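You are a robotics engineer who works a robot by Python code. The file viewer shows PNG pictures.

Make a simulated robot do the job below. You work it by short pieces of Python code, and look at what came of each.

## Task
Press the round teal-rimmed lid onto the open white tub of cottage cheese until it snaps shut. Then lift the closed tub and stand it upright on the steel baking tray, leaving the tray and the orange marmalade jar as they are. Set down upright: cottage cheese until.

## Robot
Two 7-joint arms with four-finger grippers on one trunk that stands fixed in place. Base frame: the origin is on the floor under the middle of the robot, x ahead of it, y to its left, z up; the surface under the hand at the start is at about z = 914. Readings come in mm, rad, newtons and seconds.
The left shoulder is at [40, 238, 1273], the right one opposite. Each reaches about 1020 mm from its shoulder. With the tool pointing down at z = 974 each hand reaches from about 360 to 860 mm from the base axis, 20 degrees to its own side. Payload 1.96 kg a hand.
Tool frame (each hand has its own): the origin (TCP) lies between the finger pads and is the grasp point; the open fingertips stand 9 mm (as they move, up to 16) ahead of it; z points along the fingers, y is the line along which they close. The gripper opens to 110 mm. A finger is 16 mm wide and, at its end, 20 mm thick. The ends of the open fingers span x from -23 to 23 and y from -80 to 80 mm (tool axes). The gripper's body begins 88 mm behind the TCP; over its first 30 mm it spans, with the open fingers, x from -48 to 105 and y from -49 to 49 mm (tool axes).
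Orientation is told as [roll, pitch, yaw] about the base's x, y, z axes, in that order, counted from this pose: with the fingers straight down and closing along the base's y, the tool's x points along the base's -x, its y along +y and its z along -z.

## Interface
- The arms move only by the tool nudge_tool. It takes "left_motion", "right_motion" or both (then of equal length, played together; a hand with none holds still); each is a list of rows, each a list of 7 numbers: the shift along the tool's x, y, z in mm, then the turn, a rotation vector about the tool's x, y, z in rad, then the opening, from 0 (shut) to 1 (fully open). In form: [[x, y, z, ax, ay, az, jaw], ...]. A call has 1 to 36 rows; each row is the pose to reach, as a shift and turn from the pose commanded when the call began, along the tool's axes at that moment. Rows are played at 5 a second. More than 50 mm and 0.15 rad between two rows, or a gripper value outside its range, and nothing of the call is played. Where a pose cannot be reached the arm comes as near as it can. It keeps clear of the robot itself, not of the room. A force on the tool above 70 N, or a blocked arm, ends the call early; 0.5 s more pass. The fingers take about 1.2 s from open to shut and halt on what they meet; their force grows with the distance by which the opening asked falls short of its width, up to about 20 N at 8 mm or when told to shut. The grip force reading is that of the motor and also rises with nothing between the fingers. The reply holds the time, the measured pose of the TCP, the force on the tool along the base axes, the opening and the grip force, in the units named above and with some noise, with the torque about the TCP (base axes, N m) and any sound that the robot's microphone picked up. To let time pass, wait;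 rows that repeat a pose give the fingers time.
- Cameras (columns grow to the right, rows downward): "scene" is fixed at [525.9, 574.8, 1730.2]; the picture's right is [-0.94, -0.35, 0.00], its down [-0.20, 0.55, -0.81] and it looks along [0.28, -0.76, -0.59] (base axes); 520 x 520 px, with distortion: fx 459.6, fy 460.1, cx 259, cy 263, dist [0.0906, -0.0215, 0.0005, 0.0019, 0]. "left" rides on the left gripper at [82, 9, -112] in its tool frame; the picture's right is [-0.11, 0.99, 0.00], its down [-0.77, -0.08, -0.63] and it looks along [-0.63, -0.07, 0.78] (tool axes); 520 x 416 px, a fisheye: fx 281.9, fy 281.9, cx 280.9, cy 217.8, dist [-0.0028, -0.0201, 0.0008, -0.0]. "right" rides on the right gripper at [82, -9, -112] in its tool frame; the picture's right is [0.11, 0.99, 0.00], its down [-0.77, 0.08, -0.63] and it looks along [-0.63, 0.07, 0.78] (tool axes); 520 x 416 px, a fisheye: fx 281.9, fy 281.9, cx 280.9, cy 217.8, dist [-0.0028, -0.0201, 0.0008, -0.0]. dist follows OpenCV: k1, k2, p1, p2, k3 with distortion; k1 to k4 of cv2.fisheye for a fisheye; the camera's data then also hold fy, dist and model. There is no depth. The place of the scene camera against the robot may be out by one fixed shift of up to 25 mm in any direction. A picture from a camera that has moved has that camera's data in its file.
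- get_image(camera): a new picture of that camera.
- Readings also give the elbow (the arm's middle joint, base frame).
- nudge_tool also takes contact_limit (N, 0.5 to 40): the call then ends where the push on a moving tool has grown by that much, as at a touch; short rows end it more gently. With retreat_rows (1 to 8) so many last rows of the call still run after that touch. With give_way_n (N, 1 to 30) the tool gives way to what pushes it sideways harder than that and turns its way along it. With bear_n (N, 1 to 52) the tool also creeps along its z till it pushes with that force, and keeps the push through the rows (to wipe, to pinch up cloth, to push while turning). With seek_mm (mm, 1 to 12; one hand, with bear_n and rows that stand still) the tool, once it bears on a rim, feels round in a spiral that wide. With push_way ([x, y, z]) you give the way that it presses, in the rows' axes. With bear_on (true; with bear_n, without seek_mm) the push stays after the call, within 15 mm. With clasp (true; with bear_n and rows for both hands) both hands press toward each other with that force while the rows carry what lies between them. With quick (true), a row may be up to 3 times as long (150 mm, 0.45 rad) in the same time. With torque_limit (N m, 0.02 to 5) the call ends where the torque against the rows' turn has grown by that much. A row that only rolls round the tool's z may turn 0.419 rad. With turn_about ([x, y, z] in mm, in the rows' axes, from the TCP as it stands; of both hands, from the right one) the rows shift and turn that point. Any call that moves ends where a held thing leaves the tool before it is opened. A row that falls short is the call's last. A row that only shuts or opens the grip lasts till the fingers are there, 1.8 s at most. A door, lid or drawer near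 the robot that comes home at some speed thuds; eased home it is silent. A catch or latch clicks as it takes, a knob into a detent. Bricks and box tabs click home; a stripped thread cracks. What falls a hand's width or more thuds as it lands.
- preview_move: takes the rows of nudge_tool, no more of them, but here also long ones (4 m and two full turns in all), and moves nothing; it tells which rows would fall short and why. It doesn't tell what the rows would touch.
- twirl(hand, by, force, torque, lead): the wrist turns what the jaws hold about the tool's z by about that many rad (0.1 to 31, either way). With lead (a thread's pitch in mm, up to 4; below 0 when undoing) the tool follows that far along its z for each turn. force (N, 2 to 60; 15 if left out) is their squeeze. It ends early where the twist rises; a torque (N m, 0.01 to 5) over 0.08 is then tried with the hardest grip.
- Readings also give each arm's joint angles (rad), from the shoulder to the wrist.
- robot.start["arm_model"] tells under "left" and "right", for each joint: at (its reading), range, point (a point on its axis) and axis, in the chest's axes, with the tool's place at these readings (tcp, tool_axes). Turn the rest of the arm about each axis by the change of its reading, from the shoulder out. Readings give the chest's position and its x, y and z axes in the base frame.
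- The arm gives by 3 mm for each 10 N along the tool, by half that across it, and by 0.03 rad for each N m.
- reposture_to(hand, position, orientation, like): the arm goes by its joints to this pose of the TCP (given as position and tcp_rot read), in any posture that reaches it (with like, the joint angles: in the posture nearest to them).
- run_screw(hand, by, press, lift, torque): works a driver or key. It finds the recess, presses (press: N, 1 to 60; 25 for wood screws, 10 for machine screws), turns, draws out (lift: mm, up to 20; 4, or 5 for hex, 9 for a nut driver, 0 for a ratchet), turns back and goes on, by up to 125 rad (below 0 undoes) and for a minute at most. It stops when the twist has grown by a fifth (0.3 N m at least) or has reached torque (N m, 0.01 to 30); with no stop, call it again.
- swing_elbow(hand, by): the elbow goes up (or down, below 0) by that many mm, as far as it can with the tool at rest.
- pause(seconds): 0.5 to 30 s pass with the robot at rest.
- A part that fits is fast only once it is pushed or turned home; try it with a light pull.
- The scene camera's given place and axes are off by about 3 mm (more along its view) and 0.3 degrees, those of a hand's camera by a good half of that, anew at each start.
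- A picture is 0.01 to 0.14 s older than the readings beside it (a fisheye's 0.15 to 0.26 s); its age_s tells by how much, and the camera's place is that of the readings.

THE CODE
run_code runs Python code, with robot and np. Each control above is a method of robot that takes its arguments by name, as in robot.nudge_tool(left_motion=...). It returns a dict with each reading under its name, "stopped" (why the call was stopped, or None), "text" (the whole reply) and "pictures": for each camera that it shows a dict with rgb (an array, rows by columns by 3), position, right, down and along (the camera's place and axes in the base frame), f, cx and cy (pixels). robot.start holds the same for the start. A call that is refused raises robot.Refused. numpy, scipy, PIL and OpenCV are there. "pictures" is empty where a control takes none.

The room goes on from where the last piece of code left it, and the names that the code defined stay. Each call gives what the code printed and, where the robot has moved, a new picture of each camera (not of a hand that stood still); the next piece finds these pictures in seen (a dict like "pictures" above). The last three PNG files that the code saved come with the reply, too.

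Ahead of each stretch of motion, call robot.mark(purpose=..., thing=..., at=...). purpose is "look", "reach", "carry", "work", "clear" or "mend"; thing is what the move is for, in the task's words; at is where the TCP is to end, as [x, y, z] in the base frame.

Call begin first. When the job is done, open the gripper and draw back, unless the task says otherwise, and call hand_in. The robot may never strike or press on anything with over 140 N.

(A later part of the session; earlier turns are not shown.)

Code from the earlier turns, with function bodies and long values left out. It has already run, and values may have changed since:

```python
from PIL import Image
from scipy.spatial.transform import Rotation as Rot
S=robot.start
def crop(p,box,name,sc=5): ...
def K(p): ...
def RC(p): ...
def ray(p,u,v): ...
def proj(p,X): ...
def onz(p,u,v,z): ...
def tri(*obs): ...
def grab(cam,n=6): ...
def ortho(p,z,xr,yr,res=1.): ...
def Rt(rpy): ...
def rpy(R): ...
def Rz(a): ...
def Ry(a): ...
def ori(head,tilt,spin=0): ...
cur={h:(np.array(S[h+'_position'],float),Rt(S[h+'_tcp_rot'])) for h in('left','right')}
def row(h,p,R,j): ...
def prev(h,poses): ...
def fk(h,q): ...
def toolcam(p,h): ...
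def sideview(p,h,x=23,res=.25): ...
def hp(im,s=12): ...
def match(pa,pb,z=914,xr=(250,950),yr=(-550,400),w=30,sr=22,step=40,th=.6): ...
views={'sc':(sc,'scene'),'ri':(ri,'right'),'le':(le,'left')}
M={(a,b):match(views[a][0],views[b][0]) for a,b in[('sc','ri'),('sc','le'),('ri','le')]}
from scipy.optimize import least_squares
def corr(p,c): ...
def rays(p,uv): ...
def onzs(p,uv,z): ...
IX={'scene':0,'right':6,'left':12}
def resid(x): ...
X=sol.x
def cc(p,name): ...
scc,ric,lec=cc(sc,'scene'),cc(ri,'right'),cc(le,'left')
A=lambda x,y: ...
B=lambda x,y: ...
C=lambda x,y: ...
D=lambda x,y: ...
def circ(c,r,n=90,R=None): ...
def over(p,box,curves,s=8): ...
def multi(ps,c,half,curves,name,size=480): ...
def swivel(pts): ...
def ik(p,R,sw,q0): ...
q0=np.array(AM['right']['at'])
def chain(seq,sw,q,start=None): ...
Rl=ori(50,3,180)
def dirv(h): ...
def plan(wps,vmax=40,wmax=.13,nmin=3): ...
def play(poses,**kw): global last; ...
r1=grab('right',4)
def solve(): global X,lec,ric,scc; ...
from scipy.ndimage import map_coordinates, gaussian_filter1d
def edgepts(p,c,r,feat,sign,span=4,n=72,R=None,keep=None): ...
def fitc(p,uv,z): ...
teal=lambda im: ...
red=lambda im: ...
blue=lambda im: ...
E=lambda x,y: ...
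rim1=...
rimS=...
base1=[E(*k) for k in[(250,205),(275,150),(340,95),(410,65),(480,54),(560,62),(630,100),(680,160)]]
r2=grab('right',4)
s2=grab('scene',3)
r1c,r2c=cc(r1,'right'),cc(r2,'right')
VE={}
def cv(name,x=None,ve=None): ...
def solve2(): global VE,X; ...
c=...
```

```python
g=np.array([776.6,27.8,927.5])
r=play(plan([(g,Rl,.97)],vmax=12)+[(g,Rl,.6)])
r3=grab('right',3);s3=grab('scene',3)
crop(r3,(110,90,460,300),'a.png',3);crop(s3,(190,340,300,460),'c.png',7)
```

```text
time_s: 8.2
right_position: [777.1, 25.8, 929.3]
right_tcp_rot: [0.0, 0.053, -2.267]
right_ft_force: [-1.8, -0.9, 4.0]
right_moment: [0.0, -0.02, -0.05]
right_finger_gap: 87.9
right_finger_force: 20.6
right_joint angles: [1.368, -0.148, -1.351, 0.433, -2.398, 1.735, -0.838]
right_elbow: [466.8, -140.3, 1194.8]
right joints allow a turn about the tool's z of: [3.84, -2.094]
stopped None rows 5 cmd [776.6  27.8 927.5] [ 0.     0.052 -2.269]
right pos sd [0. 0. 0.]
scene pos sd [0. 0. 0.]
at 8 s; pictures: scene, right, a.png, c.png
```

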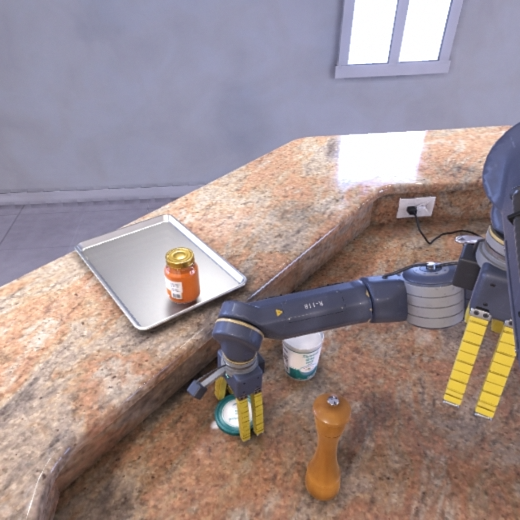

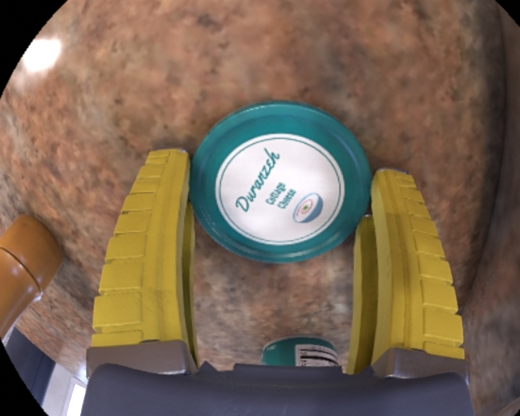

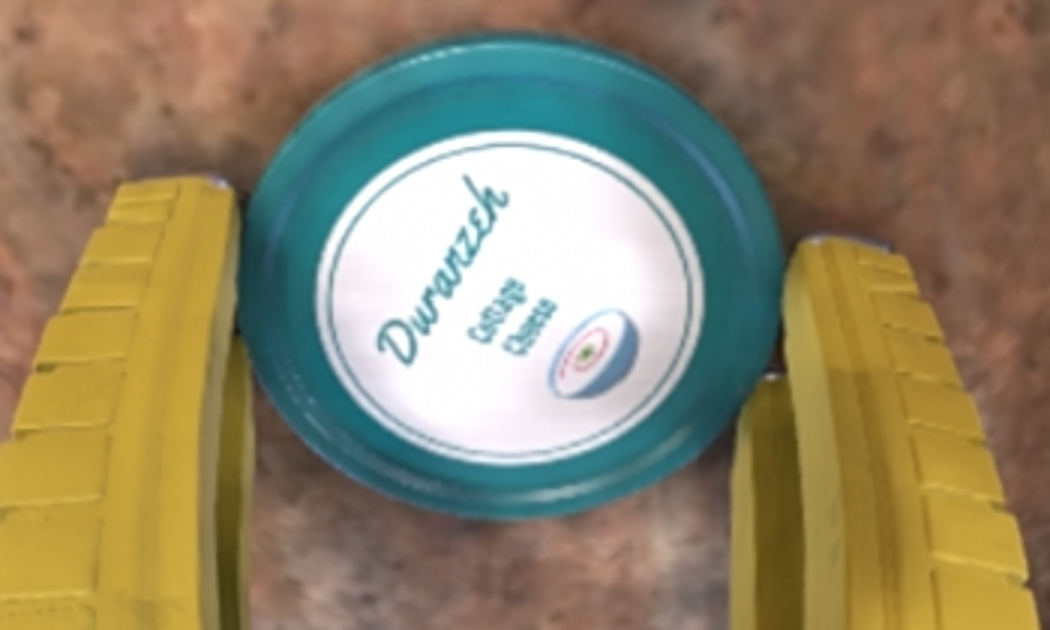

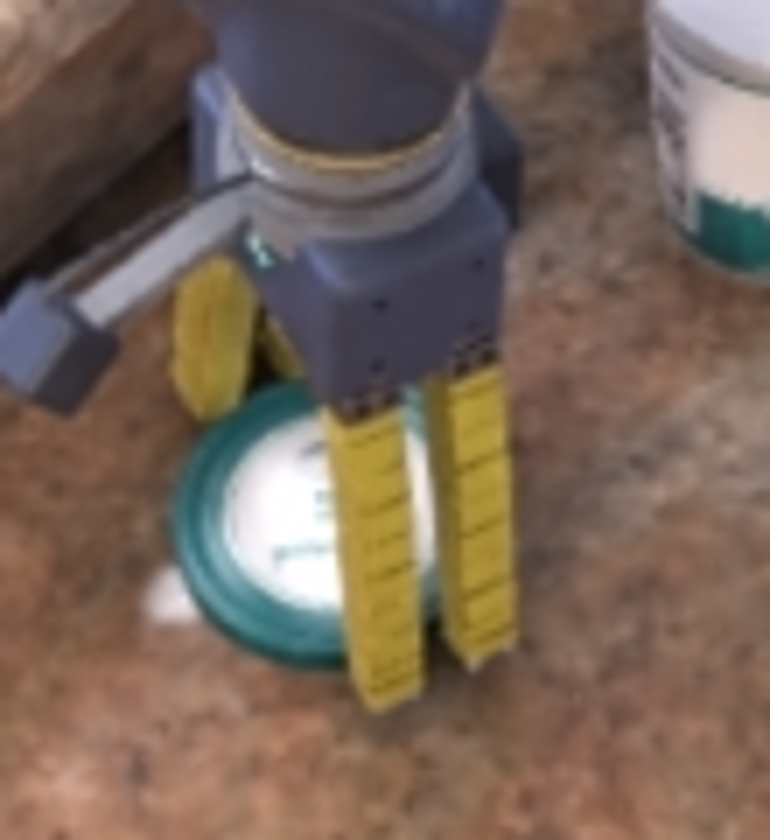

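```python
robot.mark(purpose='carry',thing='round teal-rimmed lid',at=[692,-138,1030])
r=play(plan([([772,22,985],Rl,.6),([744,-38,1055],Rl,.6)],vmax=28))
r4=grab('right',4);s4=grab('scene',3);l4=grab('left',3)
crop(r4,(180,90,390,370),'a.png',4);crop(s4,(200,280,340,400),'c.png',7)
```

```text
time_s: 10.3
right_position: [745.5, -37.6, 1055.4]
right_tcp_rot: [-0.001, 0.052, -2.267]
right_ft_force: [0.2, 0.8, -0.9]
right_moment: [-0.02, 0.03, 0.0]
right_finger_gap: 87.8
right_finger_force: 20.3
right_joint angles: [1.487, 0.154, -1.344, 0.997, -2.431, 2.03, -0.731]
right_elbow: [482.3, -273.4, 1243.2]
right joints allow a turn about the tool's z of: [3.84, -2.443]
stopped None rows 8 cmd [ 744.  -38. 1055.] [ 0.     0.052 -2.269]
right pos sd [0. 0. 0.]
scene pos sd [0. 0. 0.]
left pos sd [0. 0. 0.]
at 10 s; pictures: scene, right, a.png, c.png
```

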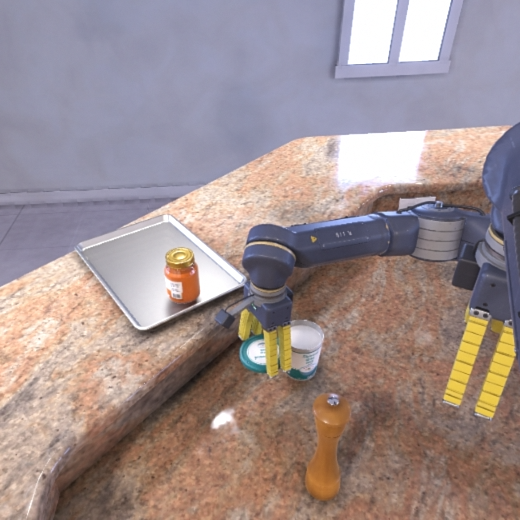

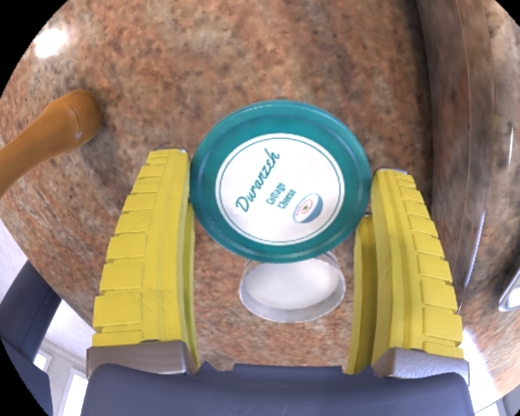

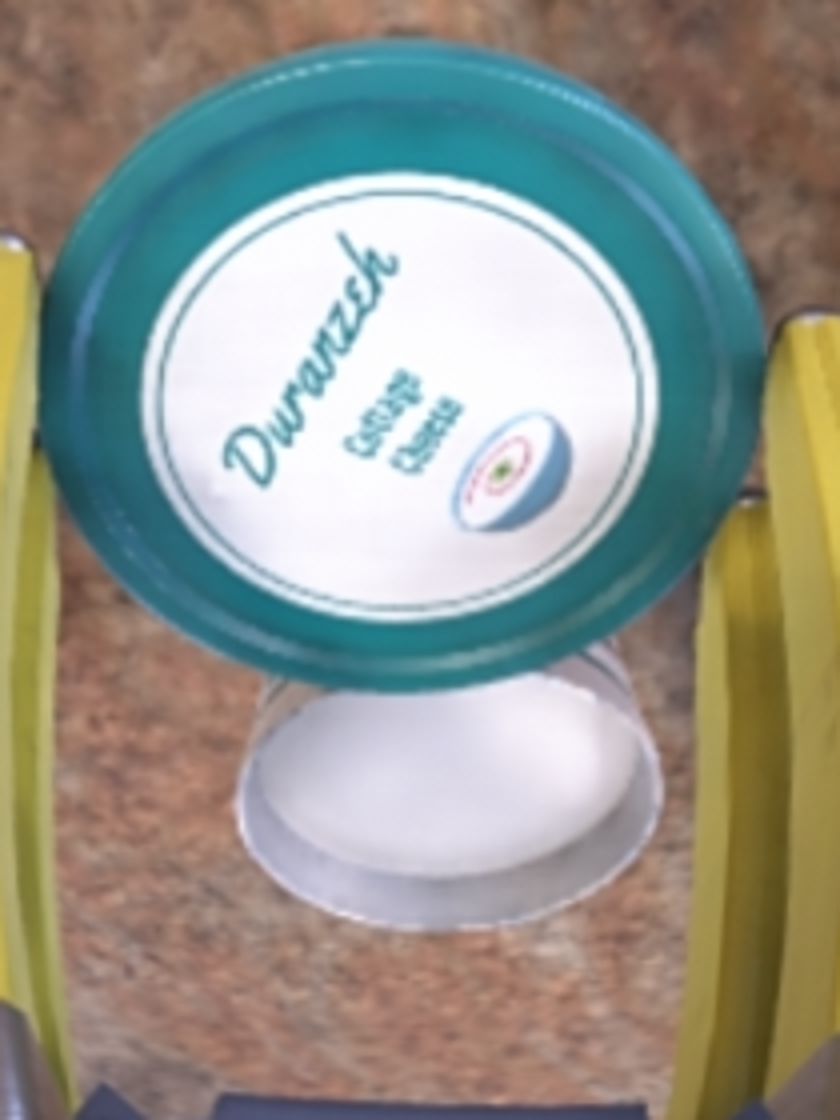

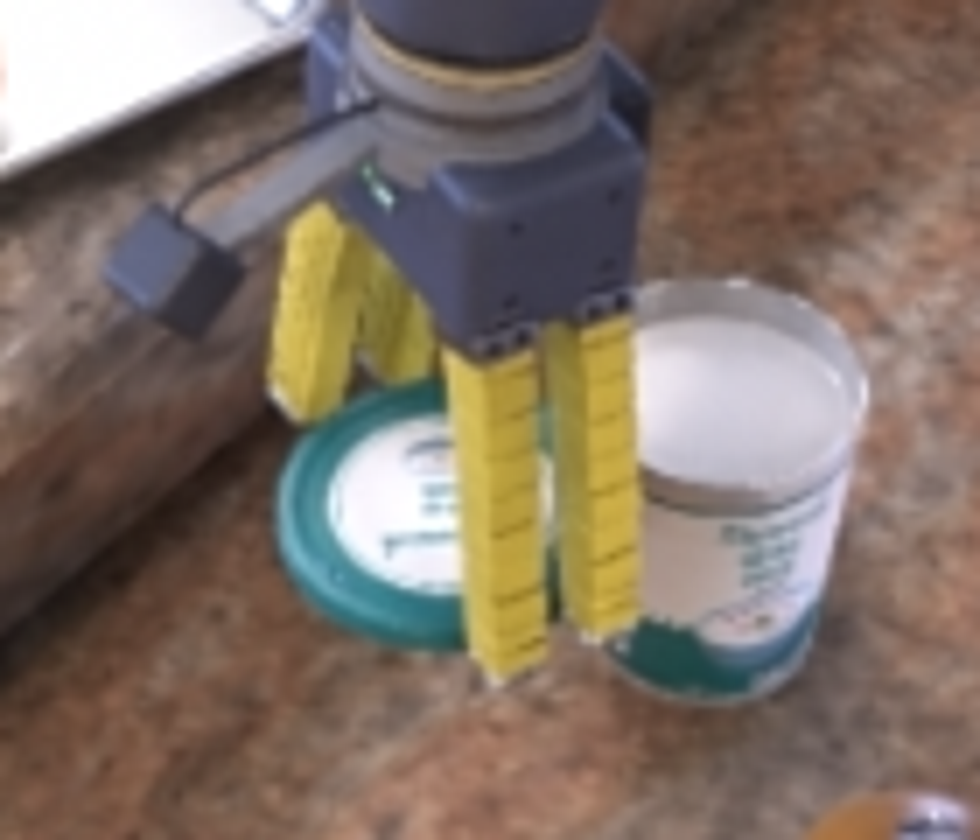

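```python
views['r4']=(r4,'right')
for o in('sc','r1','r2'):
    M[('r4',o)]=match(r4,views[o][0],xr=(400,930),yr=(-400,300),w=20,sr=16,step=24,th=.65)
    d=np.array([x[3] for x in M[('r4',o)]]);print(o,len(d),np.median(d,0),d.std(0))
solve2()
def fit3(p,uv,c,r):
    d=rays(p,uv)
    def f(x):
        n=np.array([x[3],x[4],1]);P=p['position']+d*(((x[:3]-p['position'])@n)/(d@n))[:,None]
        return np.linalg.norm(P-x[:3],axis=1)-r
    s=least_squares(f,[*c,0,0],loss='soft_l1',f_scale=.15,x_scale=[1,1,1,.02,.02]);return s.x,np.median(np.abs(s.fun))
def label(p,c):
    for sp in(5,2):
        uv=edgepts(p,c,33.95,teal,1,sp,120);x,e=fit3(p,uv,c,33.95);c=x[:3]
    return x.round(3),round(e,3)
print('r2',label(cv('r2'),[776.6,28,919]))
print('r3',label(cc(r3,'right'),[776.6,27,919]))
p4=cv('r4');L4=label(p4,[745,-37,1045]);print('r4',L4,label(cc(r4,'right'),[745,-37,1045]))
notor=lambda im:im[...,2]
T=np.array([692,-137.5,1019.5])
uvs={'r4':edgepts(p4,T,46,blue,-1,4,90,keep=lambda a:a>135 and a<340),'r1':edgepts(cv('r1'),T,46,blue,-1,4,90,keep=lambda a:a>140 and a<335),'sc':edgepts(cv('sc'),T,46,blue,-1,5,90,keep=lambda a:a>190 or a<15),'ri':edgepts(cv('ri'),T,46,blue,-1,5,90,keep=lambda a:a>275 or a<95)}
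for n in uvs:
    for z in(1018,1020,1022): print(n,z,fitc(cv(n),uvs[n],z))
s=least_squares(lambda x:np.concatenate([(np.linalg.norm(onzs(cv(n),uv,x[2])[:,:2]-x[:2],axis=1)-x[3])*(1 if n in('r4','r1') else .5) for n,uv in uvs.items()]),[*T,46],loss='soft_l1',f_scale=.4);print(s.x);TB=s.x
print('base',fitc(cv('r1'),base1,X[18]))
multi([cv('r4'),cv('r1'),cv('sc')],TB[:3],65,[circ(TB[:3],TB[3])],'a.png')
```

```text
sc 107 [-4.43660557  7.11417117  0.        ] [2.08889761 2.61607536 0.        ]
r1 104 [1.99722136 0.17470358 0.        ] [3.24834027 5.03780805 0.        ]
r2 30 [-0.0849133 -0.3344546  0.       ] [5.56296465 4.09393881 0.        ]
[ -1.2118  -7.6937   6.3349   0.0001  -0.0005   0.0041   1.1671  -0.1342
   0.9061  -0.0025   0.0029  -0.0001  -0.8019  -0.414   -5.9227  -0.0033
  -0.0018  -0.002  913.0096] 0.21156789152967415
{'ri': array([ 0.1382, -0.6013,  0.9871, -0.0023,  0.001 ,  0.    ]), 'r1': array([-0.3113,  1.4204, -0.8052,  0.002 , -0.0007, -0.0012]), 'r2': array([ 0.9432, -0.4495,  0.0642, -0.0012, -0.001 ,  0.0001]), 'r4': array([-0.4317, -0.4086,  0.0166, -0.0001,  0.0025,  0.0011])}
r2 (array([776.602,  27.985, 919.37 ,   0.006,   0.001]), np.float64(0.056))
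r3 (array([777.879,  25.351, 920.533,   0.007,   0.   ]), np.float64(0.044))
r4 (array([ 745.939,  -36.764, 1046.993,    0.01 ,    0.01 ]), np.float64(0.039)) (array([ 745.813,  -37.061, 1047.226,    0.013,    0.008]), np.float64(0.038))
r4 1018 (array([ 689.73, -140.74,   46.81]), np.float64(0.15))
r4 1020 (array([ 691.01, -138.55,   46.2 ]), np.float64(0.14))
r4 1022 (array([ 692.29, -136.36,   45.59]), np.float64(0.14))
r1 1018 (array([ 689.75, -141.34,   46.89]), np.float64(0.31))
r1 1020 (array([ 691.12, -138.79,   46.36]), np.float64(0.3))
r1 1022 (array([ 692.48, -136.23,   45.82]), np.float64(0.3))
sc 1018 (array([ 693.68, -139.31,   46.06]), np.float64(0.28))
sc 1020 (array([ 693.23, -137.34,   45.93]), np.float64(0.28))
sc 1022 (array([ 692.77, -135.36,   45.8 ]), np.float64(0.28))
ri 1018 (array([ 697.01, -134.8 ,   45.94]), np.float64(0.21))
ri 1020 (array([ 695.05, -135.02,   45.74]), np.float64(0.21))
ri 1022 (array([ 693.09, -135.24,   45.55]), np.float64(0.21))
[ 692.75377921 -135.48660375 1022.68643824   45.42754996]
base (array([ 691.54, -137.51,   37.04]), np.float64(0.19))
at 10 s; pictures: a.png
```

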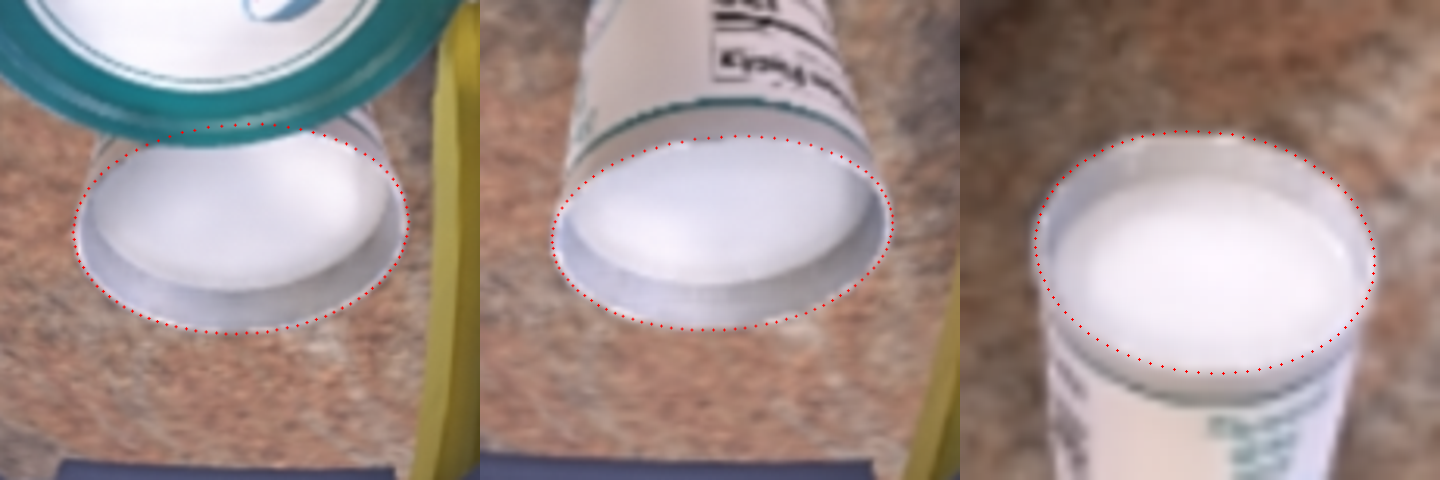

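```python
Rp=ori(50,3.5,180)
r=play(plan([([691.7,-136.9,1042.5],Rp,.6)],vmax=25))
r5=grab('right',4);s5=grab('scene',4);l5=grab('left',4)
views['r5']=(r5,'right')
for o in('sc','r1','r4'):
    M[('r5',o)]=match(r5,views[o][0],xr=(400,930),yr=(-450,300),w=20,sr=16,step=24,th=.65)
solve2()
print(label(cv('r5'),[692,-136,1034]),label(cc(r5,'right'),[692,-136,1034]))
Lc=label(cv('r5'),[692,-136,1034])[0][:3]
cs=[circ([692.3,-136.3,1022],45.6),circ([692.3,-136.3,913],37),circ(Lc,33.95)]
multi([cv('r5'),cc(s5,'scene'),cc(l5,'left')],[692,-136,1000],90,cs,'a.png')
multi([cv('r5'),cc(s5,'scene'),cc(l5,'left')],[692,-136,1000],90,[],'b.png')
```

```text
time_s: 12.1
right_position: [691.7, -137.6, 1042.1]
right_tcp_rot: [0.0, 0.064, -2.267]
right_ft_force: [-0.5, 0.5, -0.2]
right_moment: [-0.03, -0.02, -0.02]
right_finger_gap: 87.8
right_finger_force: 20.5
right_joint angles: [1.419, 0.442, -1.314, 1.391, -2.435, 2.054, -0.648]
right_elbow: [449.9, -396.3, 1216.8]
right joints allow a turn about the tool's z of: [3.84, -2.618]
stopped None rows 7 cmd [ 691.7 -136.9 1042.5] [ 0.     0.061 -2.269]
right pos sd [0. 0. 0.]
scene pos sd [0. 0. 0.]
left pos sd [0. 0. 0.]
[ -1.0998  -8.3926   5.652   -0.0006  -0.0007   0.0039   0.8533  -0.4905
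   0.699   -0.0021   0.0032  -0.0002  -1.0181  -0.5157  -6.4143  -0.0032
  -0.0012  -0.002  912.8426] 0.21424126336503865
{'ri': array([ 0.0552, -0.5998,  0.9617, -0.0029,  0.0013,  0.    ]), 'r1': array([-0.0984,  1.5832, -0.6703,  0.0014, -0.0012, -0.0015]), 'r2': array([ 1.0733, -0.3189,  0.2309, -0.0017, -0.0013, -0.0001]), 'r4': array([-0.1371, -0.2476,  0.1896, -0.0006,  0.0018,  0.0007]), 'r5': array([-0.6456, -0.5591, -0.5093,  0.0025,  0.0015,  0.0008])}
(array([ 693.332, -135.593, 1032.794,    0.001,    0.001]), np.float64(0.036)) (array([ 693.08 , -136.701, 1032.905,    0.003,    0.003]), np.float64(0.039))
at 12 s; pictures: scene, right, a.png, b.png
```

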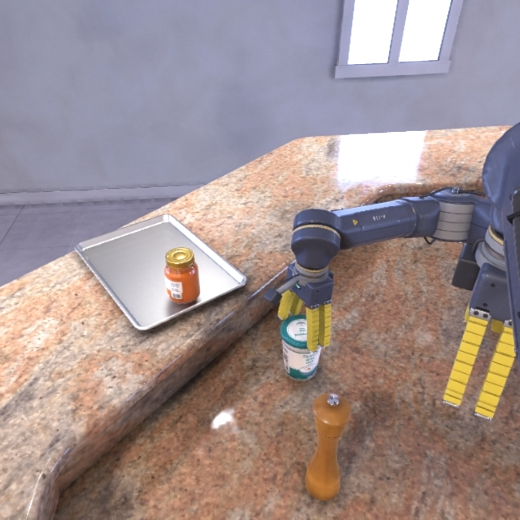

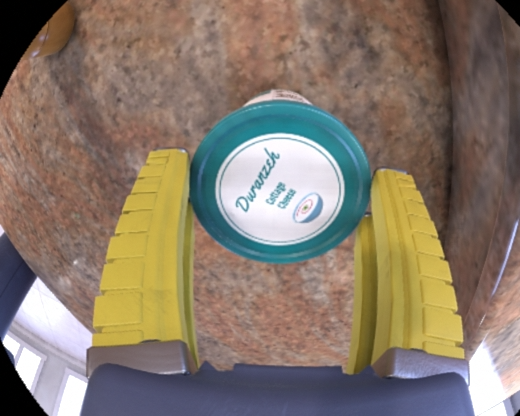

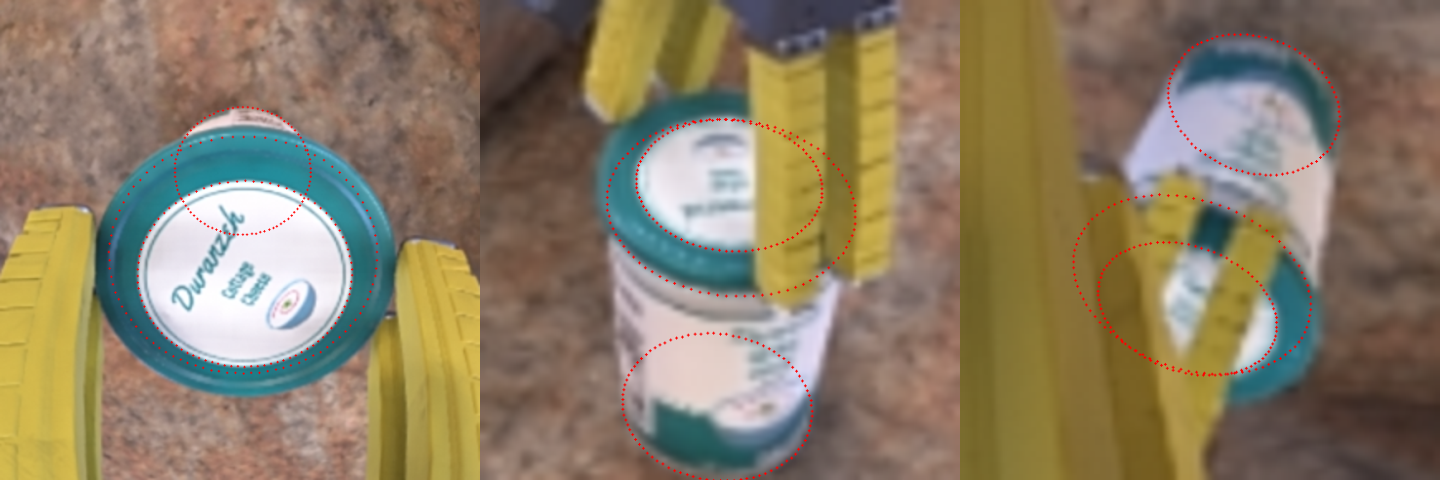

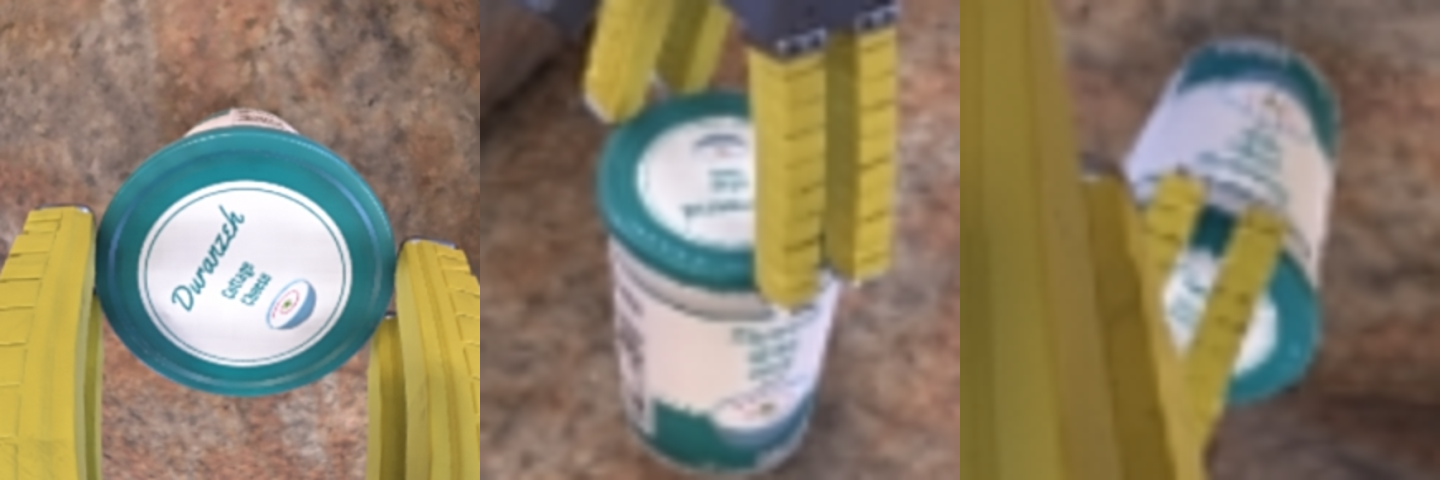

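```python
s=least_squares(lambda x:np.concatenate([(np.linalg.norm(onzs(cv(n),uv,x[2])[:,:2]-x[:2],axis=1)-x[3])*(1 if n in('r4','r1') else .5) for n,uv in uvs.items()]),[*T,46],loss='soft_l1',f_scale=.4);print(s.x)
robot.mark(purpose='work',thing='round teal-rimmed lid',at=[691.5,-137,1030])
down=[float(a) for a in Rp.T@[0,0,-1]]
g=np.array([691.1,-137.1,1039.5])
r=play([(g,Rp,.6)]*10,bear_n=25,push_way=down)
r6=grab('right',4);s6=grab('scene',4);l6=grab('left',4)
print(label(cc(r6,'right'),np.array(r['right_position'])-[0,0,8]))
multi([cc(r6,'right'),cc(s6,'scene'),cc(l6,'left')],[692,-136,1000],90,[],'b.png')
```

```text
[ 692.69512111 -135.42886098 1022.50875843   45.46265832]
time_s: 14.5
right_position: [691.3, -134.2, 1019.5]
right_tcp_rot: [0.003, 0.067, -2.268]
right_ft_force: [-0.6, 2.1, 15.0]
right_mean force: [-1.99, 0.67, 15.03]
right_moment: [0.04, -0.02, -0.05]
right_finger_gap: 93.5
right_finger_force: 16.8
right_joint angles: [1.384, 0.442, -1.314, 1.393, -2.443, 2.014, -0.628]
right_elbow: [448.1, -396.4, 1202.7]
right joints allow a turn about the tool's z of: [3.84, -2.618]
heard: snap
stopped None rows 10 cmd [ 691.1 -137.1 1039.5] [ 0.     0.061 -2.269]
right pos sd [0. 0. 0.]
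scene pos sd [0. 0. 0.]
left pos sd [0. 0. 0.]
(array([ 693.245, -135.994, 1019.66 ,   -0.008,   -0.051]), np.float64(0.192))
at 15 s; pictures: scene, right, b.png
```

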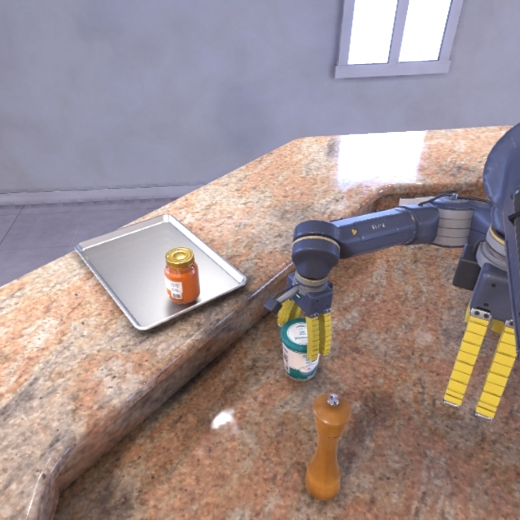

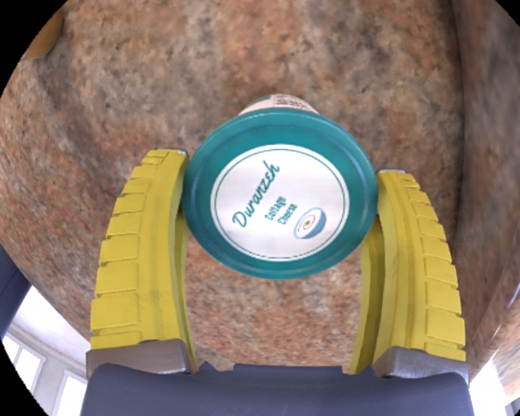

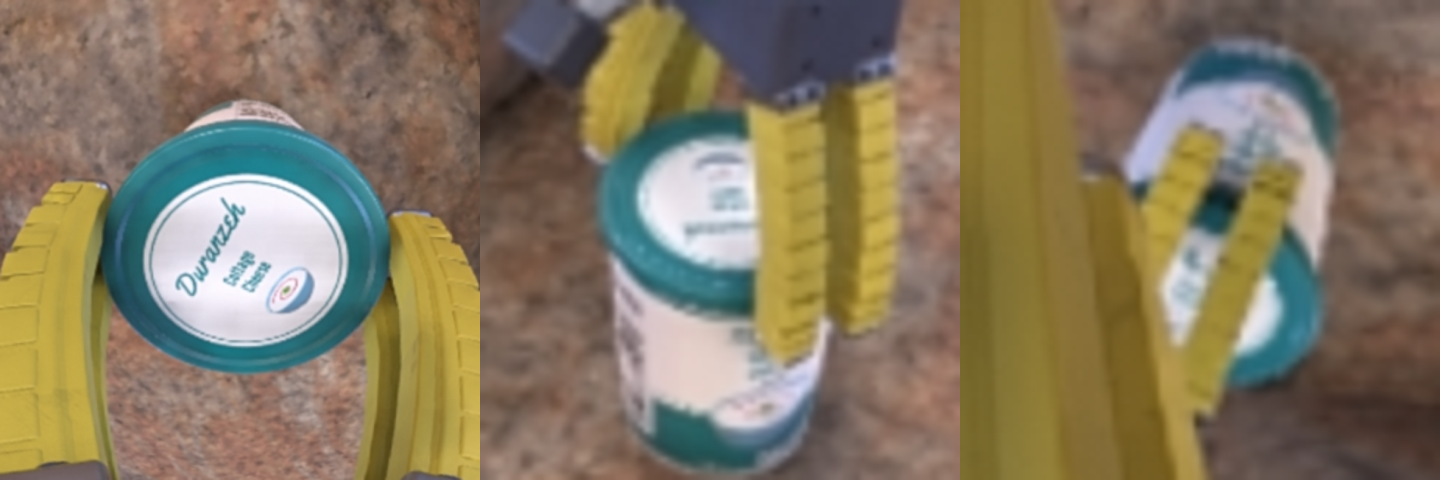

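```python
p6=cc(r6,'right');c=np.array([693,-136,1020.])
for i in range(3):
    x,e=label(p6,c);c=x[:3];print(x,e)
for z in(1020,1023): print(fitc(p6,edgepts(p6,c,48.4,teal,-1),z))
crop(s6,(272,305,340,385),'a.png',10)
```

```text
[ 693.636 -135.886 1022.588    0.001    0.004] 0.027
[ 693.632 -135.888 1022.59     0.001    0.004] 0.028
[ 693.627 -135.892 1022.582    0.001    0.004] 0.028
(array([ 692.81, -137.23,   50.  ]), np.float64(0.2))
(array([ 693.91, -135.55,   48.7 ]), np.float64(0.2))
at 15 s; pictures: a.png
```

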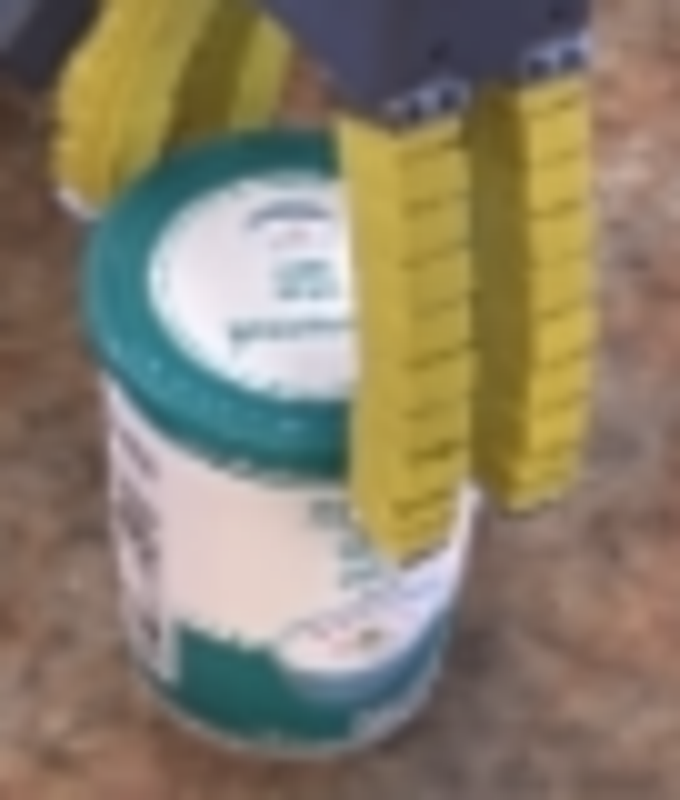

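```python
p0=cur['right'][0].copy()
r=play([(p0+[0,0,d],Rp,.6) for d in(3,6,9,9,9,9)])
r7=grab('right',3);s7=grab('scene',4)
c=np.array([693.6,-135.9,1025.]);p7=cc(r7,'right')
for i in range(2): x,e=label(p7,c);c=x[:3]
print(x,e)
Image.fromarray(np.hstack([over(p,(272,305,340,385),[],9) for p in(s6,s7)])).save('a.png')
```

```text
time_s: 15.8
right_position: [691.3, -134.2, 1019.8]
right_tcp_rot: [0.003, 0.065, -2.267]
right_ft_force: [-1.4, 0.4, 0.8]
right_mean force: [-0.75, -0.03, 0.68]
right_moment: [0.04, -0.08, 0.02]
right_finger_gap: 93.5
right_finger_force: 17.3
right_joint angles: [1.388, 0.44, -1.319, 1.391, -2.442, 2.016, -0.628]
right_elbow: [451.2, -395.9, 1204.9]
right joints allow a turn about the tool's z of: [3.84, -2.618]
stopped None rows 6 cmd [ 691.3 -134.2 1028.5] [ 0.     0.061 -2.269]
right pos sd [0. 0. 0.]
scene pos sd [0. 0. 0.]
[ 690.67  -135.432 1023.917    0.003    0.001] 0.038
at 16 s; pictures: scene, a.png
```

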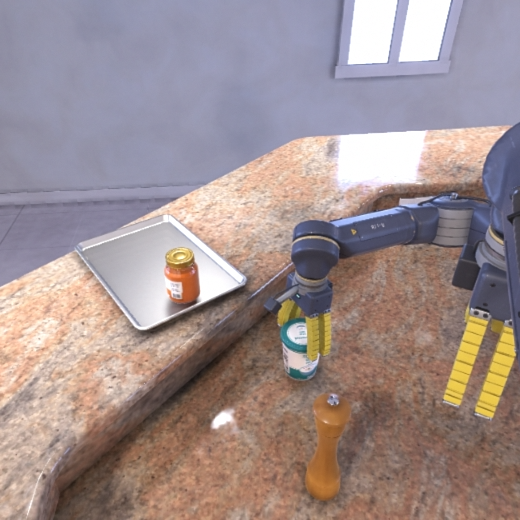

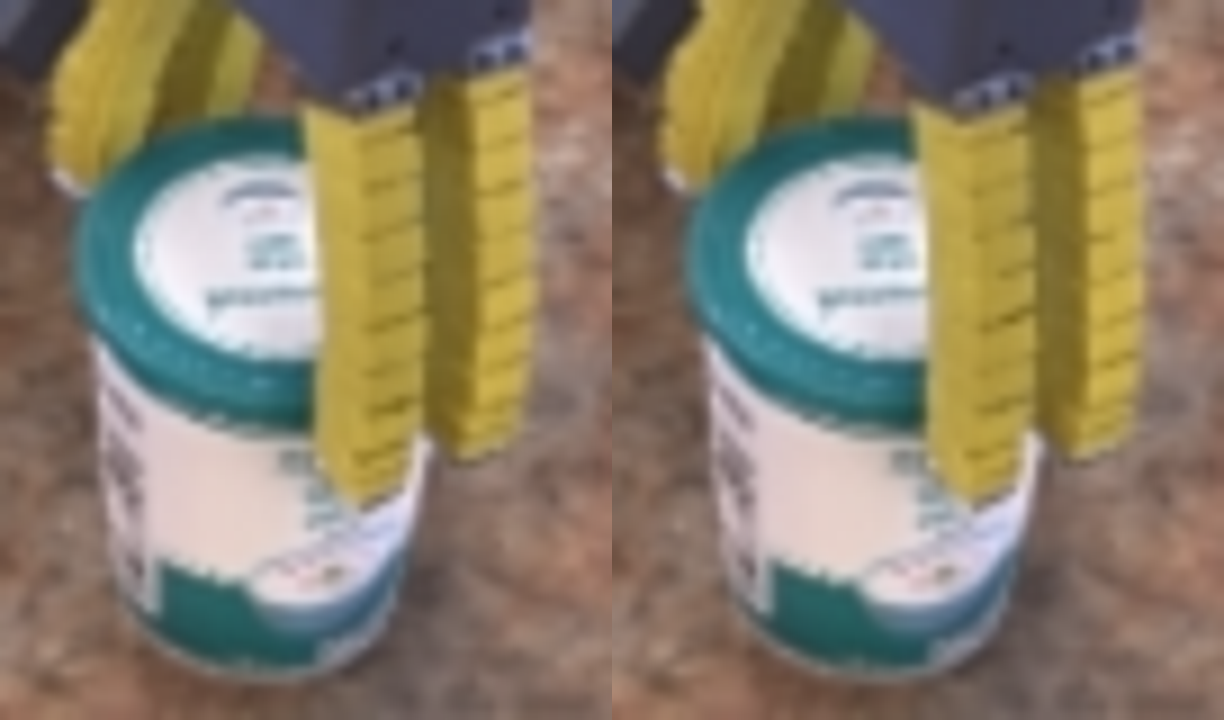

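```python
cur['right']=(np.array([691.3,-135,1019.6]),Rp)
p0=cur['right'][0].copy()
r=play([(p0+[0,0,d],Rp,.6) for d in(3.5,7,7,7,7)])
r8=grab('right',3);s8=grab('scene',4)
c=np.array([692,-135.9,1028.]);p8=cc(r8,'right')
for i in range(2): x,e=label(p8,c);c=x[:3]
print(x,e)
Image.fromarray(np.hstack([over(p,(272,305,340,385),[circ([692.5,-136,913],36)],9) for p in(s7,s8)])).save('a.png')
```

```text
time_s: 16.9
right_position: [692.8, -137.1, 1023.9]
right_tcp_rot: [0.001, 0.062, -2.269]
right_ft_force: [0.0, -0.6, -5.3]
right_mean force: [0.03, -0.5, -5.04]
right_moment: [0.02, 0.01, 0.02]
right_finger_gap: 93.1
right_finger_force: 17.2
right_joint angles: [1.396, 0.442, -1.321, 1.389, -2.435, 2.023, -0.634]
right_elbow: [450.7, -395.3, 1208.9]
right joints allow a turn about the tool's z of: [3.84, -2.618]
stopped None rows 5 cmd [ 691.3 -135.  1026.6] [ 0.     0.061 -2.269]
right pos sd [0. 0. 0.]
scene pos sd [0. 0. 0.]
[ 692.837 -136.154 1029.68     0.008    0.006] 0.038
at 17 s; pictures: scene, right, a.png
```

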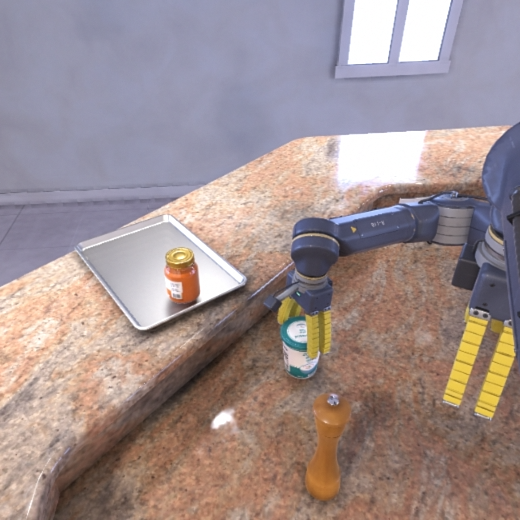

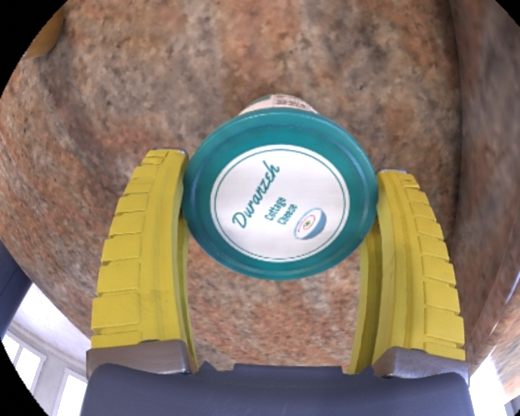

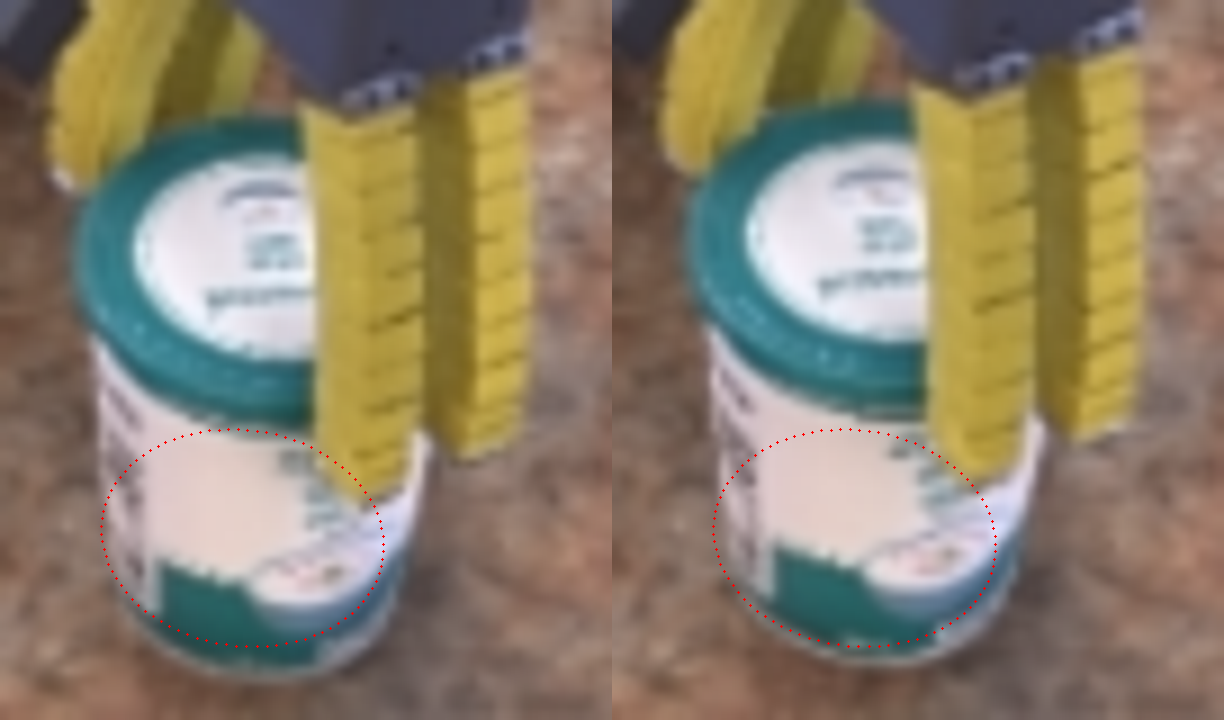

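```python
print('pan handle end',tri((cv('ri'),108,162),(cv('sc'),459,239)))
for u,v in[(172,22),(62,127),(70,70),(100,30)]: print(onz(cv('ri'),u,v,975).round(),onz(cv('ri'),u,v,1060).round())
print('jar',tri((cv('sc'),60+598/5-.5,190+325/5-.5),(cv('ri'),220+477/5-.5,160+955/5-.5)))
print('c2',tri((cv('sc'),60+930/5-.5,190+455/5-.5),(cv('ri'),220+328/5-.5,160+707/5-.5)))
TC=np.array([692.7,-136.1,0])
qn=np.array(last['right_joint angles']);print('sw',swivel(fk('right',qn)[2]))
for tl,gh,eh in[(72,55,8),(78,60,8)]:
    g=TC+dirv(gh)*4+[0,0,982]
    seq=[(g-dirv(gh)*20+[0,0,45],ori(gh,38,180)),(g-dirv(gh)*25+[0,0,12],ori(gh,tl-4,180)),(g,ori(gh,tl,180)),([700,-160,1110],ori(gh-3,tl,180)),([760,-215,1195],ori(gh-12,tl,180)),([890,-252,1195],ori(27,tl,180)),([1010,-236,1170],ori(eh,tl,180)),([1014,-234,1137],ori(eh,tl,180))]
    seq=[(np.round(p),R) for p,R in seq]
    print(tl,gh,prev('right',seq));chain(seq,-15,qn)
```

```text
pan handle end (array([ 406.9, -490.3, 1110.9]), [array([ 0.1, -0.2]), array([-0.1, -0.2])])
[ 196. -378.  975.] [ 202. -347. 1060.]
[ 357. -709.  975.] [ 336. -624. 1060.]
[ 230. -636.  975.] [ 230. -563. 1060.]
[ 168. -536.  975.] [ 178. -479. 1060.]
jar (array([ 962.8, -116.6, 1177.4]), [array([0.1, 0.5]), array([-0.1,  0.3])])
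c2 (array([ 846.1, -194.6, 1082. ]), [array([0.1, 0.2]), array([-0.1,  0.1])])
sw -13.299409027151817
72 55 every row is in reach
[ 684. -149. 1027.] [ 1.22  0.74 -1.21  1.72 -2.13  1.25 -0.4 ] 0.0 elb [ 370. -514. 1162.] fore head/tilt [52. 99.]
[ 681. -153.  994.] [ 0.89  0.84 -1.09  1.74 -1.75  0.51 -0.54] 0.0 elb [ 296. -549. 1086.] fore head/tilt [45. 91.]
[ 695. -133.  982.] [ 0.89  0.79 -1.12  1.68 -1.62  0.4  -0.65] 0.0 elb [ 307. -532. 1074.] fore head/tilt [45. 89.]
[ 700 -160 1110] [ 1.08  0.89 -1.11  1.81 -1.83  0.53 -0.3 ] 0.0 elb [ 314. -562. 1142.] fore head/tilt [48. 98.]
[ 760 -215 1195] [ 1.28  0.9  -1.15  1.69 -1.86  0.61 -0.18] 0.0 elb [ 330. -566. 1199.] fore head/tilt [ 42. 102.]
[ 890 -252 1195] [ 1.38  0.71 -1.23  1.31 -2.09  0.57  0.04] 0.0 elb [ 392. -503. 1214.] fore head/tilt [ 32. 100.]
[1010 -236 1170] [ 1.44  0.35 -1.29  0.75 -2.49  0.51  0.43] 0.0 elb [ 464. -361. 1226.] fore head/tilt [21. 94.]
[1014 -234 1137] [ 1.4   0.32 -1.29  0.69 -2.49  0.45  0.44] 0.0 elb [ 465. -349. 1210.] fore head/tilt [20. 91.]
78 60 every row is in reach
[ 685. -150. 1027.] [ 1.22  0.74 -1.21  1.68 -2.04  1.25 -0.54] 0.0 elb [ 372. -512. 1164.] fore head/tilt [50. 98.]
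[ 682. -154.  994.] [ 0.87  0.83 -1.07  1.66 -1.27  0.49 -1.05] 0.0 elb [ 294. -546. 1077.] fore head/tilt [41. 89.]
[ 695. -133.  982.] [ 0.87  0.78 -1.11  1.59 -1.03  0.42 -1.28] 0.0 elb [ 306. -527. 1065.] fore head/tilt [41. 87.]
[ 700 -160 1110] [ 1.04  0.88 -1.09  1.74 -1.37  0.45 -0.76] 0.0 elb [ 310. -561. 1132.] fore head/tilt [44. 96.]
[ 760 -215 1195] [ 1.23  0.9  -1.13  1.64 -1.49  0.49 -0.53] 0.0 elb [ 326. -567. 1187.] fore head/tilt [ 39. 100.]
[ 890 -252 1195] [ 1.33  0.72 -1.21  1.33 -2.15  0.42  0.14] 0.0 elb [ 386. -507. 1200.] fore head/tilt [32. 98.]
[1010 -236 1170] [ 1.4   0.37 -1.29  0.79 -2.71  0.41  0.69] 0.0 elb [ 460. -368. 1211.] fore head/tilt [22. 93.]
[1014 -234 1137] [ 1.37  0.34 -1.29  0.73 -2.75  0.35  0.74] 0.0 elb [ 461. -356. 1195.] fore head/tilt [21. 90.]
at 17 s; pictures: scene
```

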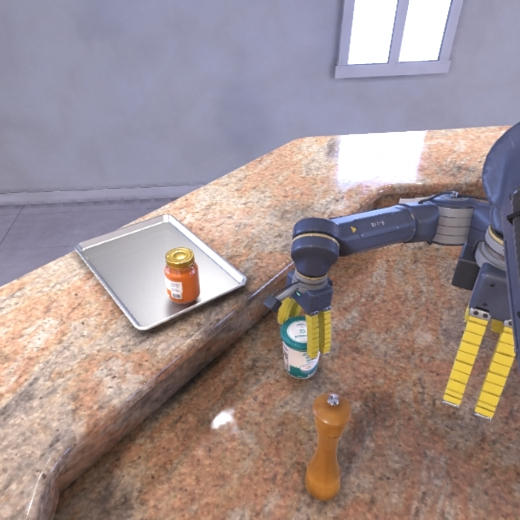

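```python
def jac(q):
    P,Q,_=fk('right',q);Jm=np.zeros((6,7))
    for i in range(7):
        d=q.copy();d[i]+=1e-5;P2,Q2,_=fk('right',d);Jm[:,i]=np.r_[(P2-P)/1000,Rot.from_matrix(Q2@Q.T).as_rotvec()]/1e-5
    return P,Q,Jm
def track(q,poses):
    out=[];q=np.array(q,float)
    for p,R,*_ in poses:
        for it in range(25):
            P,Q,Jm=jac(q);e=np.r_[(p-P)/1000,Rot.from_matrix(R@Q.T).as_rotvec()]
            if np.abs(e).max()<2e-4:break
            dq=Jm.T@np.linalg.solve(Jm@Jm.T+1e-4*np.eye(6),e);q=q+dq*min(1,.2/np.abs(dq).max())
        out.append(q.copy())
    return np.array(out)
def plan_from(st,wps,**k):
    sv=cur['right'];cur['right']=st
    try:return plan(wps,**k)
    finally:cur['right']=sv
st0=(np.array(S['right_position']),Rt(S['right_tcp_rot']))
pa=plan_from(st0,[([540,-120,1260],ori(-72,0,0),1),([768,19,1075],Rl,1)]);qq=track(q0,pa)[-1];print(qq.round(3))
pa=plan_from(pa[-1][:2],[([776.5,27.2,928],Rl,1),([744,-38,1055],Rl,1),([691.7,-136.9,1042.5],Rp,1)]);print(track(qq,pa)[-1].round(3))
HND=np.linspace([407,-490,1111],[225,-560,1090],20)
def clear(q):
    pts=fk('right',q)[2];arm=np.r_[np.linspace(pts[1],pts[3],20),np.linspace(pts[3],pts[4],6),np.linspace(pts[4],pts[5],12)]
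    return np.linalg.norm(arm[:,None]-HND[None],axis=2).min()
def show(qs,step=3):
    for q in list(qs[::step])+[qs[-1]]:
        P,Q,pts=fk('right',q);print(P.round(),q.round(2),'sw',round(swivel(pts)),'elb',pts[3].round(),'clr',round(clear(q)))
top=(np.array([692,-136,1020.]),Rp)
for sw in(45,65):
  qs=qn
  for s_ in np.linspace(-13,sw,6): qs,_=ik(top[0],Rp,s_,qs)
  for tl,gh,eh in[(74,50,8)]:
    g=TC+dirv(gh)*4+[0,0,982]
    p1=plan_from(top,[(g-dirv(gh)*20+[0,0,45],ori(gh,38,180),1),(g-dirv(gh)*25+[0,0,12],ori(gh,tl-4,180),1),(g,ori(gh,tl,180),1)])
    p2=plan_from(p1[-1][:2],[([700,-160,1110],ori(gh-3,tl,180),1),([760,-215,1195],ori(gh-12,tl,180),1),([890,-252,1195],ori(27,tl,180),1),([1010,-236,1170],ori(eh,tl,180),1),([1014,-234,1137],ori(eh,tl,180),1)])
    print(sw,tl,gh);show(track(qs,p1+p2))
```

```text
[ 1.541 -0.039 -1.338  0.69  -2.433  2.016 -0.829]
[ 1.419  0.439 -1.308  1.389 -2.445  2.067 -0.654]
45 74 50
[ 691. -137. 1021.] [ 1.96  0.29 -2.39  1.41 -1.28  1.08 -0.38] sw 44 elb [ 446. -345. 1414.] clr 324
[ 685. -145. 1027.] [ 1.98  0.5  -2.35  1.65 -1.39  0.68 -0.13] sw 38 elb [ 417. -429. 1409.] clr 291
[ 681. -150. 1024.] [ 1.89  0.69 -2.33  1.81 -1.95  0.21  0.48] sw 33 elb [ 386. -500. 1364.] clr 205
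[ 679. -152.  995.] [ 1.26  0.9  -1.66  1.8  -2.57  0.13  0.68] sw 6 elb [ 325. -564. 1177.] clr 28
[ 695. -134.  990.] [ 1.13  0.85 -1.51  1.74 -2.62  0.09  0.68] sw 1 elb [ 328. -548. 1138.] clr 3
[ 698. -151. 1081.] [ 1.36  0.91 -1.61  1.84 -2.53  0.17  0.71] sw 4 elb [ 329. -569. 1207.] clr 72
[ 728. -193. 1174.] [ 1.61  0.95 -1.72  1.84 -2.38  0.25  0.71] sw 6 elb [ 322. -581. 1278.] clr 153
[ 808. -236. 1195.] [ 1.73  0.87 -1.85  1.59 -2.21  0.17  0.67] sw 11 elb [ 348. -555. 1311.] clr 192
[ 918. -251. 1194.] [ 1.64  0.67 -1.74  1.23 -2.27  0.27  0.68] sw 8 elb [ 407. -486. 1291.] clr 179
[1011. -236. 1167.] [ 1.52  0.36 -1.6   0.75 -2.5   0.38  0.78] sw 1 elb [ 464. -365. 1251.] clr 196
[1014. -234. 1137.] [ 1.48  0.34 -1.58  0.71 -2.53  0.34  0.8 ] sw 0 elb [ 466. -356. 1232.] clr 190
65 74 50
[ 691. -137. 1021.] [ 2.08  0.13 -2.7   1.41 -0.81  0.87 -0.56] sw 64 elb [ 440. -282. 1460.] clr 376
[ 685. -145. 1027.] [ 2.12  0.32 -2.67  1.65 -0.81  0.41 -0.41] sw 57 elb [ 418. -364. 1468.] clr 340
[ 681. -150. 1024.] [ 2.03  0.54 -2.61  1.81 -0.82 -0.09 -0.36] sw 49 elb [ 400. -452. 1420.] clr 242
[ 679. -152.  995.] [ 1.67  0.78 -2.29  1.8  -1.08 -0.37 -0.31] sw 31 elb [ 373. -531. 1285.] clr 107
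[ 695. -134.  990.] [ 1.58  0.75 -2.21  1.74 -1.16 -0.43 -0.25] sw 29 elb [ 382. -521. 1255.] clr 95
[ 698. -151. 1081.] [ 1.78  0.81 -2.25  1.84 -1.   -0.34 -0.33] sw 28 elb [ 361. -540. 1321.] clr 147
[ 728. -193. 1174.] [ 2.03  0.82 -2.35  1.84 -0.8  -0.27 -0.38] sw 30 elb [ 337. -546. 1392.] clr 214
[ 808. -236. 1195.] [ 1.97  0.78 -2.27  1.59 -0.84 -0.15 -0.34] sw 28 elb [ 355. -531. 1382.] clr 236
[ 918. -251. 1194.] [ 1.92  0.54 -2.37  1.23 -0.69 -0.19 -0.23] sw 39 elb [ 415. -446. 1386.] clr 272
[1011. -236. 1167.] [ 1.81  0.18 -2.71  0.75 -0.27 -0.18 -0.14] sw 63 elb [ 472. -304. 1348.] clr 299
[1014. -234. 1137.] [ 1.75  0.18 -2.67  0.71 -0.31 -0.19 -0.14] sw 61 elb [ 476. -303. 1321.] clr 282
at 17 s; pictures: none, as the robot has not moved
```

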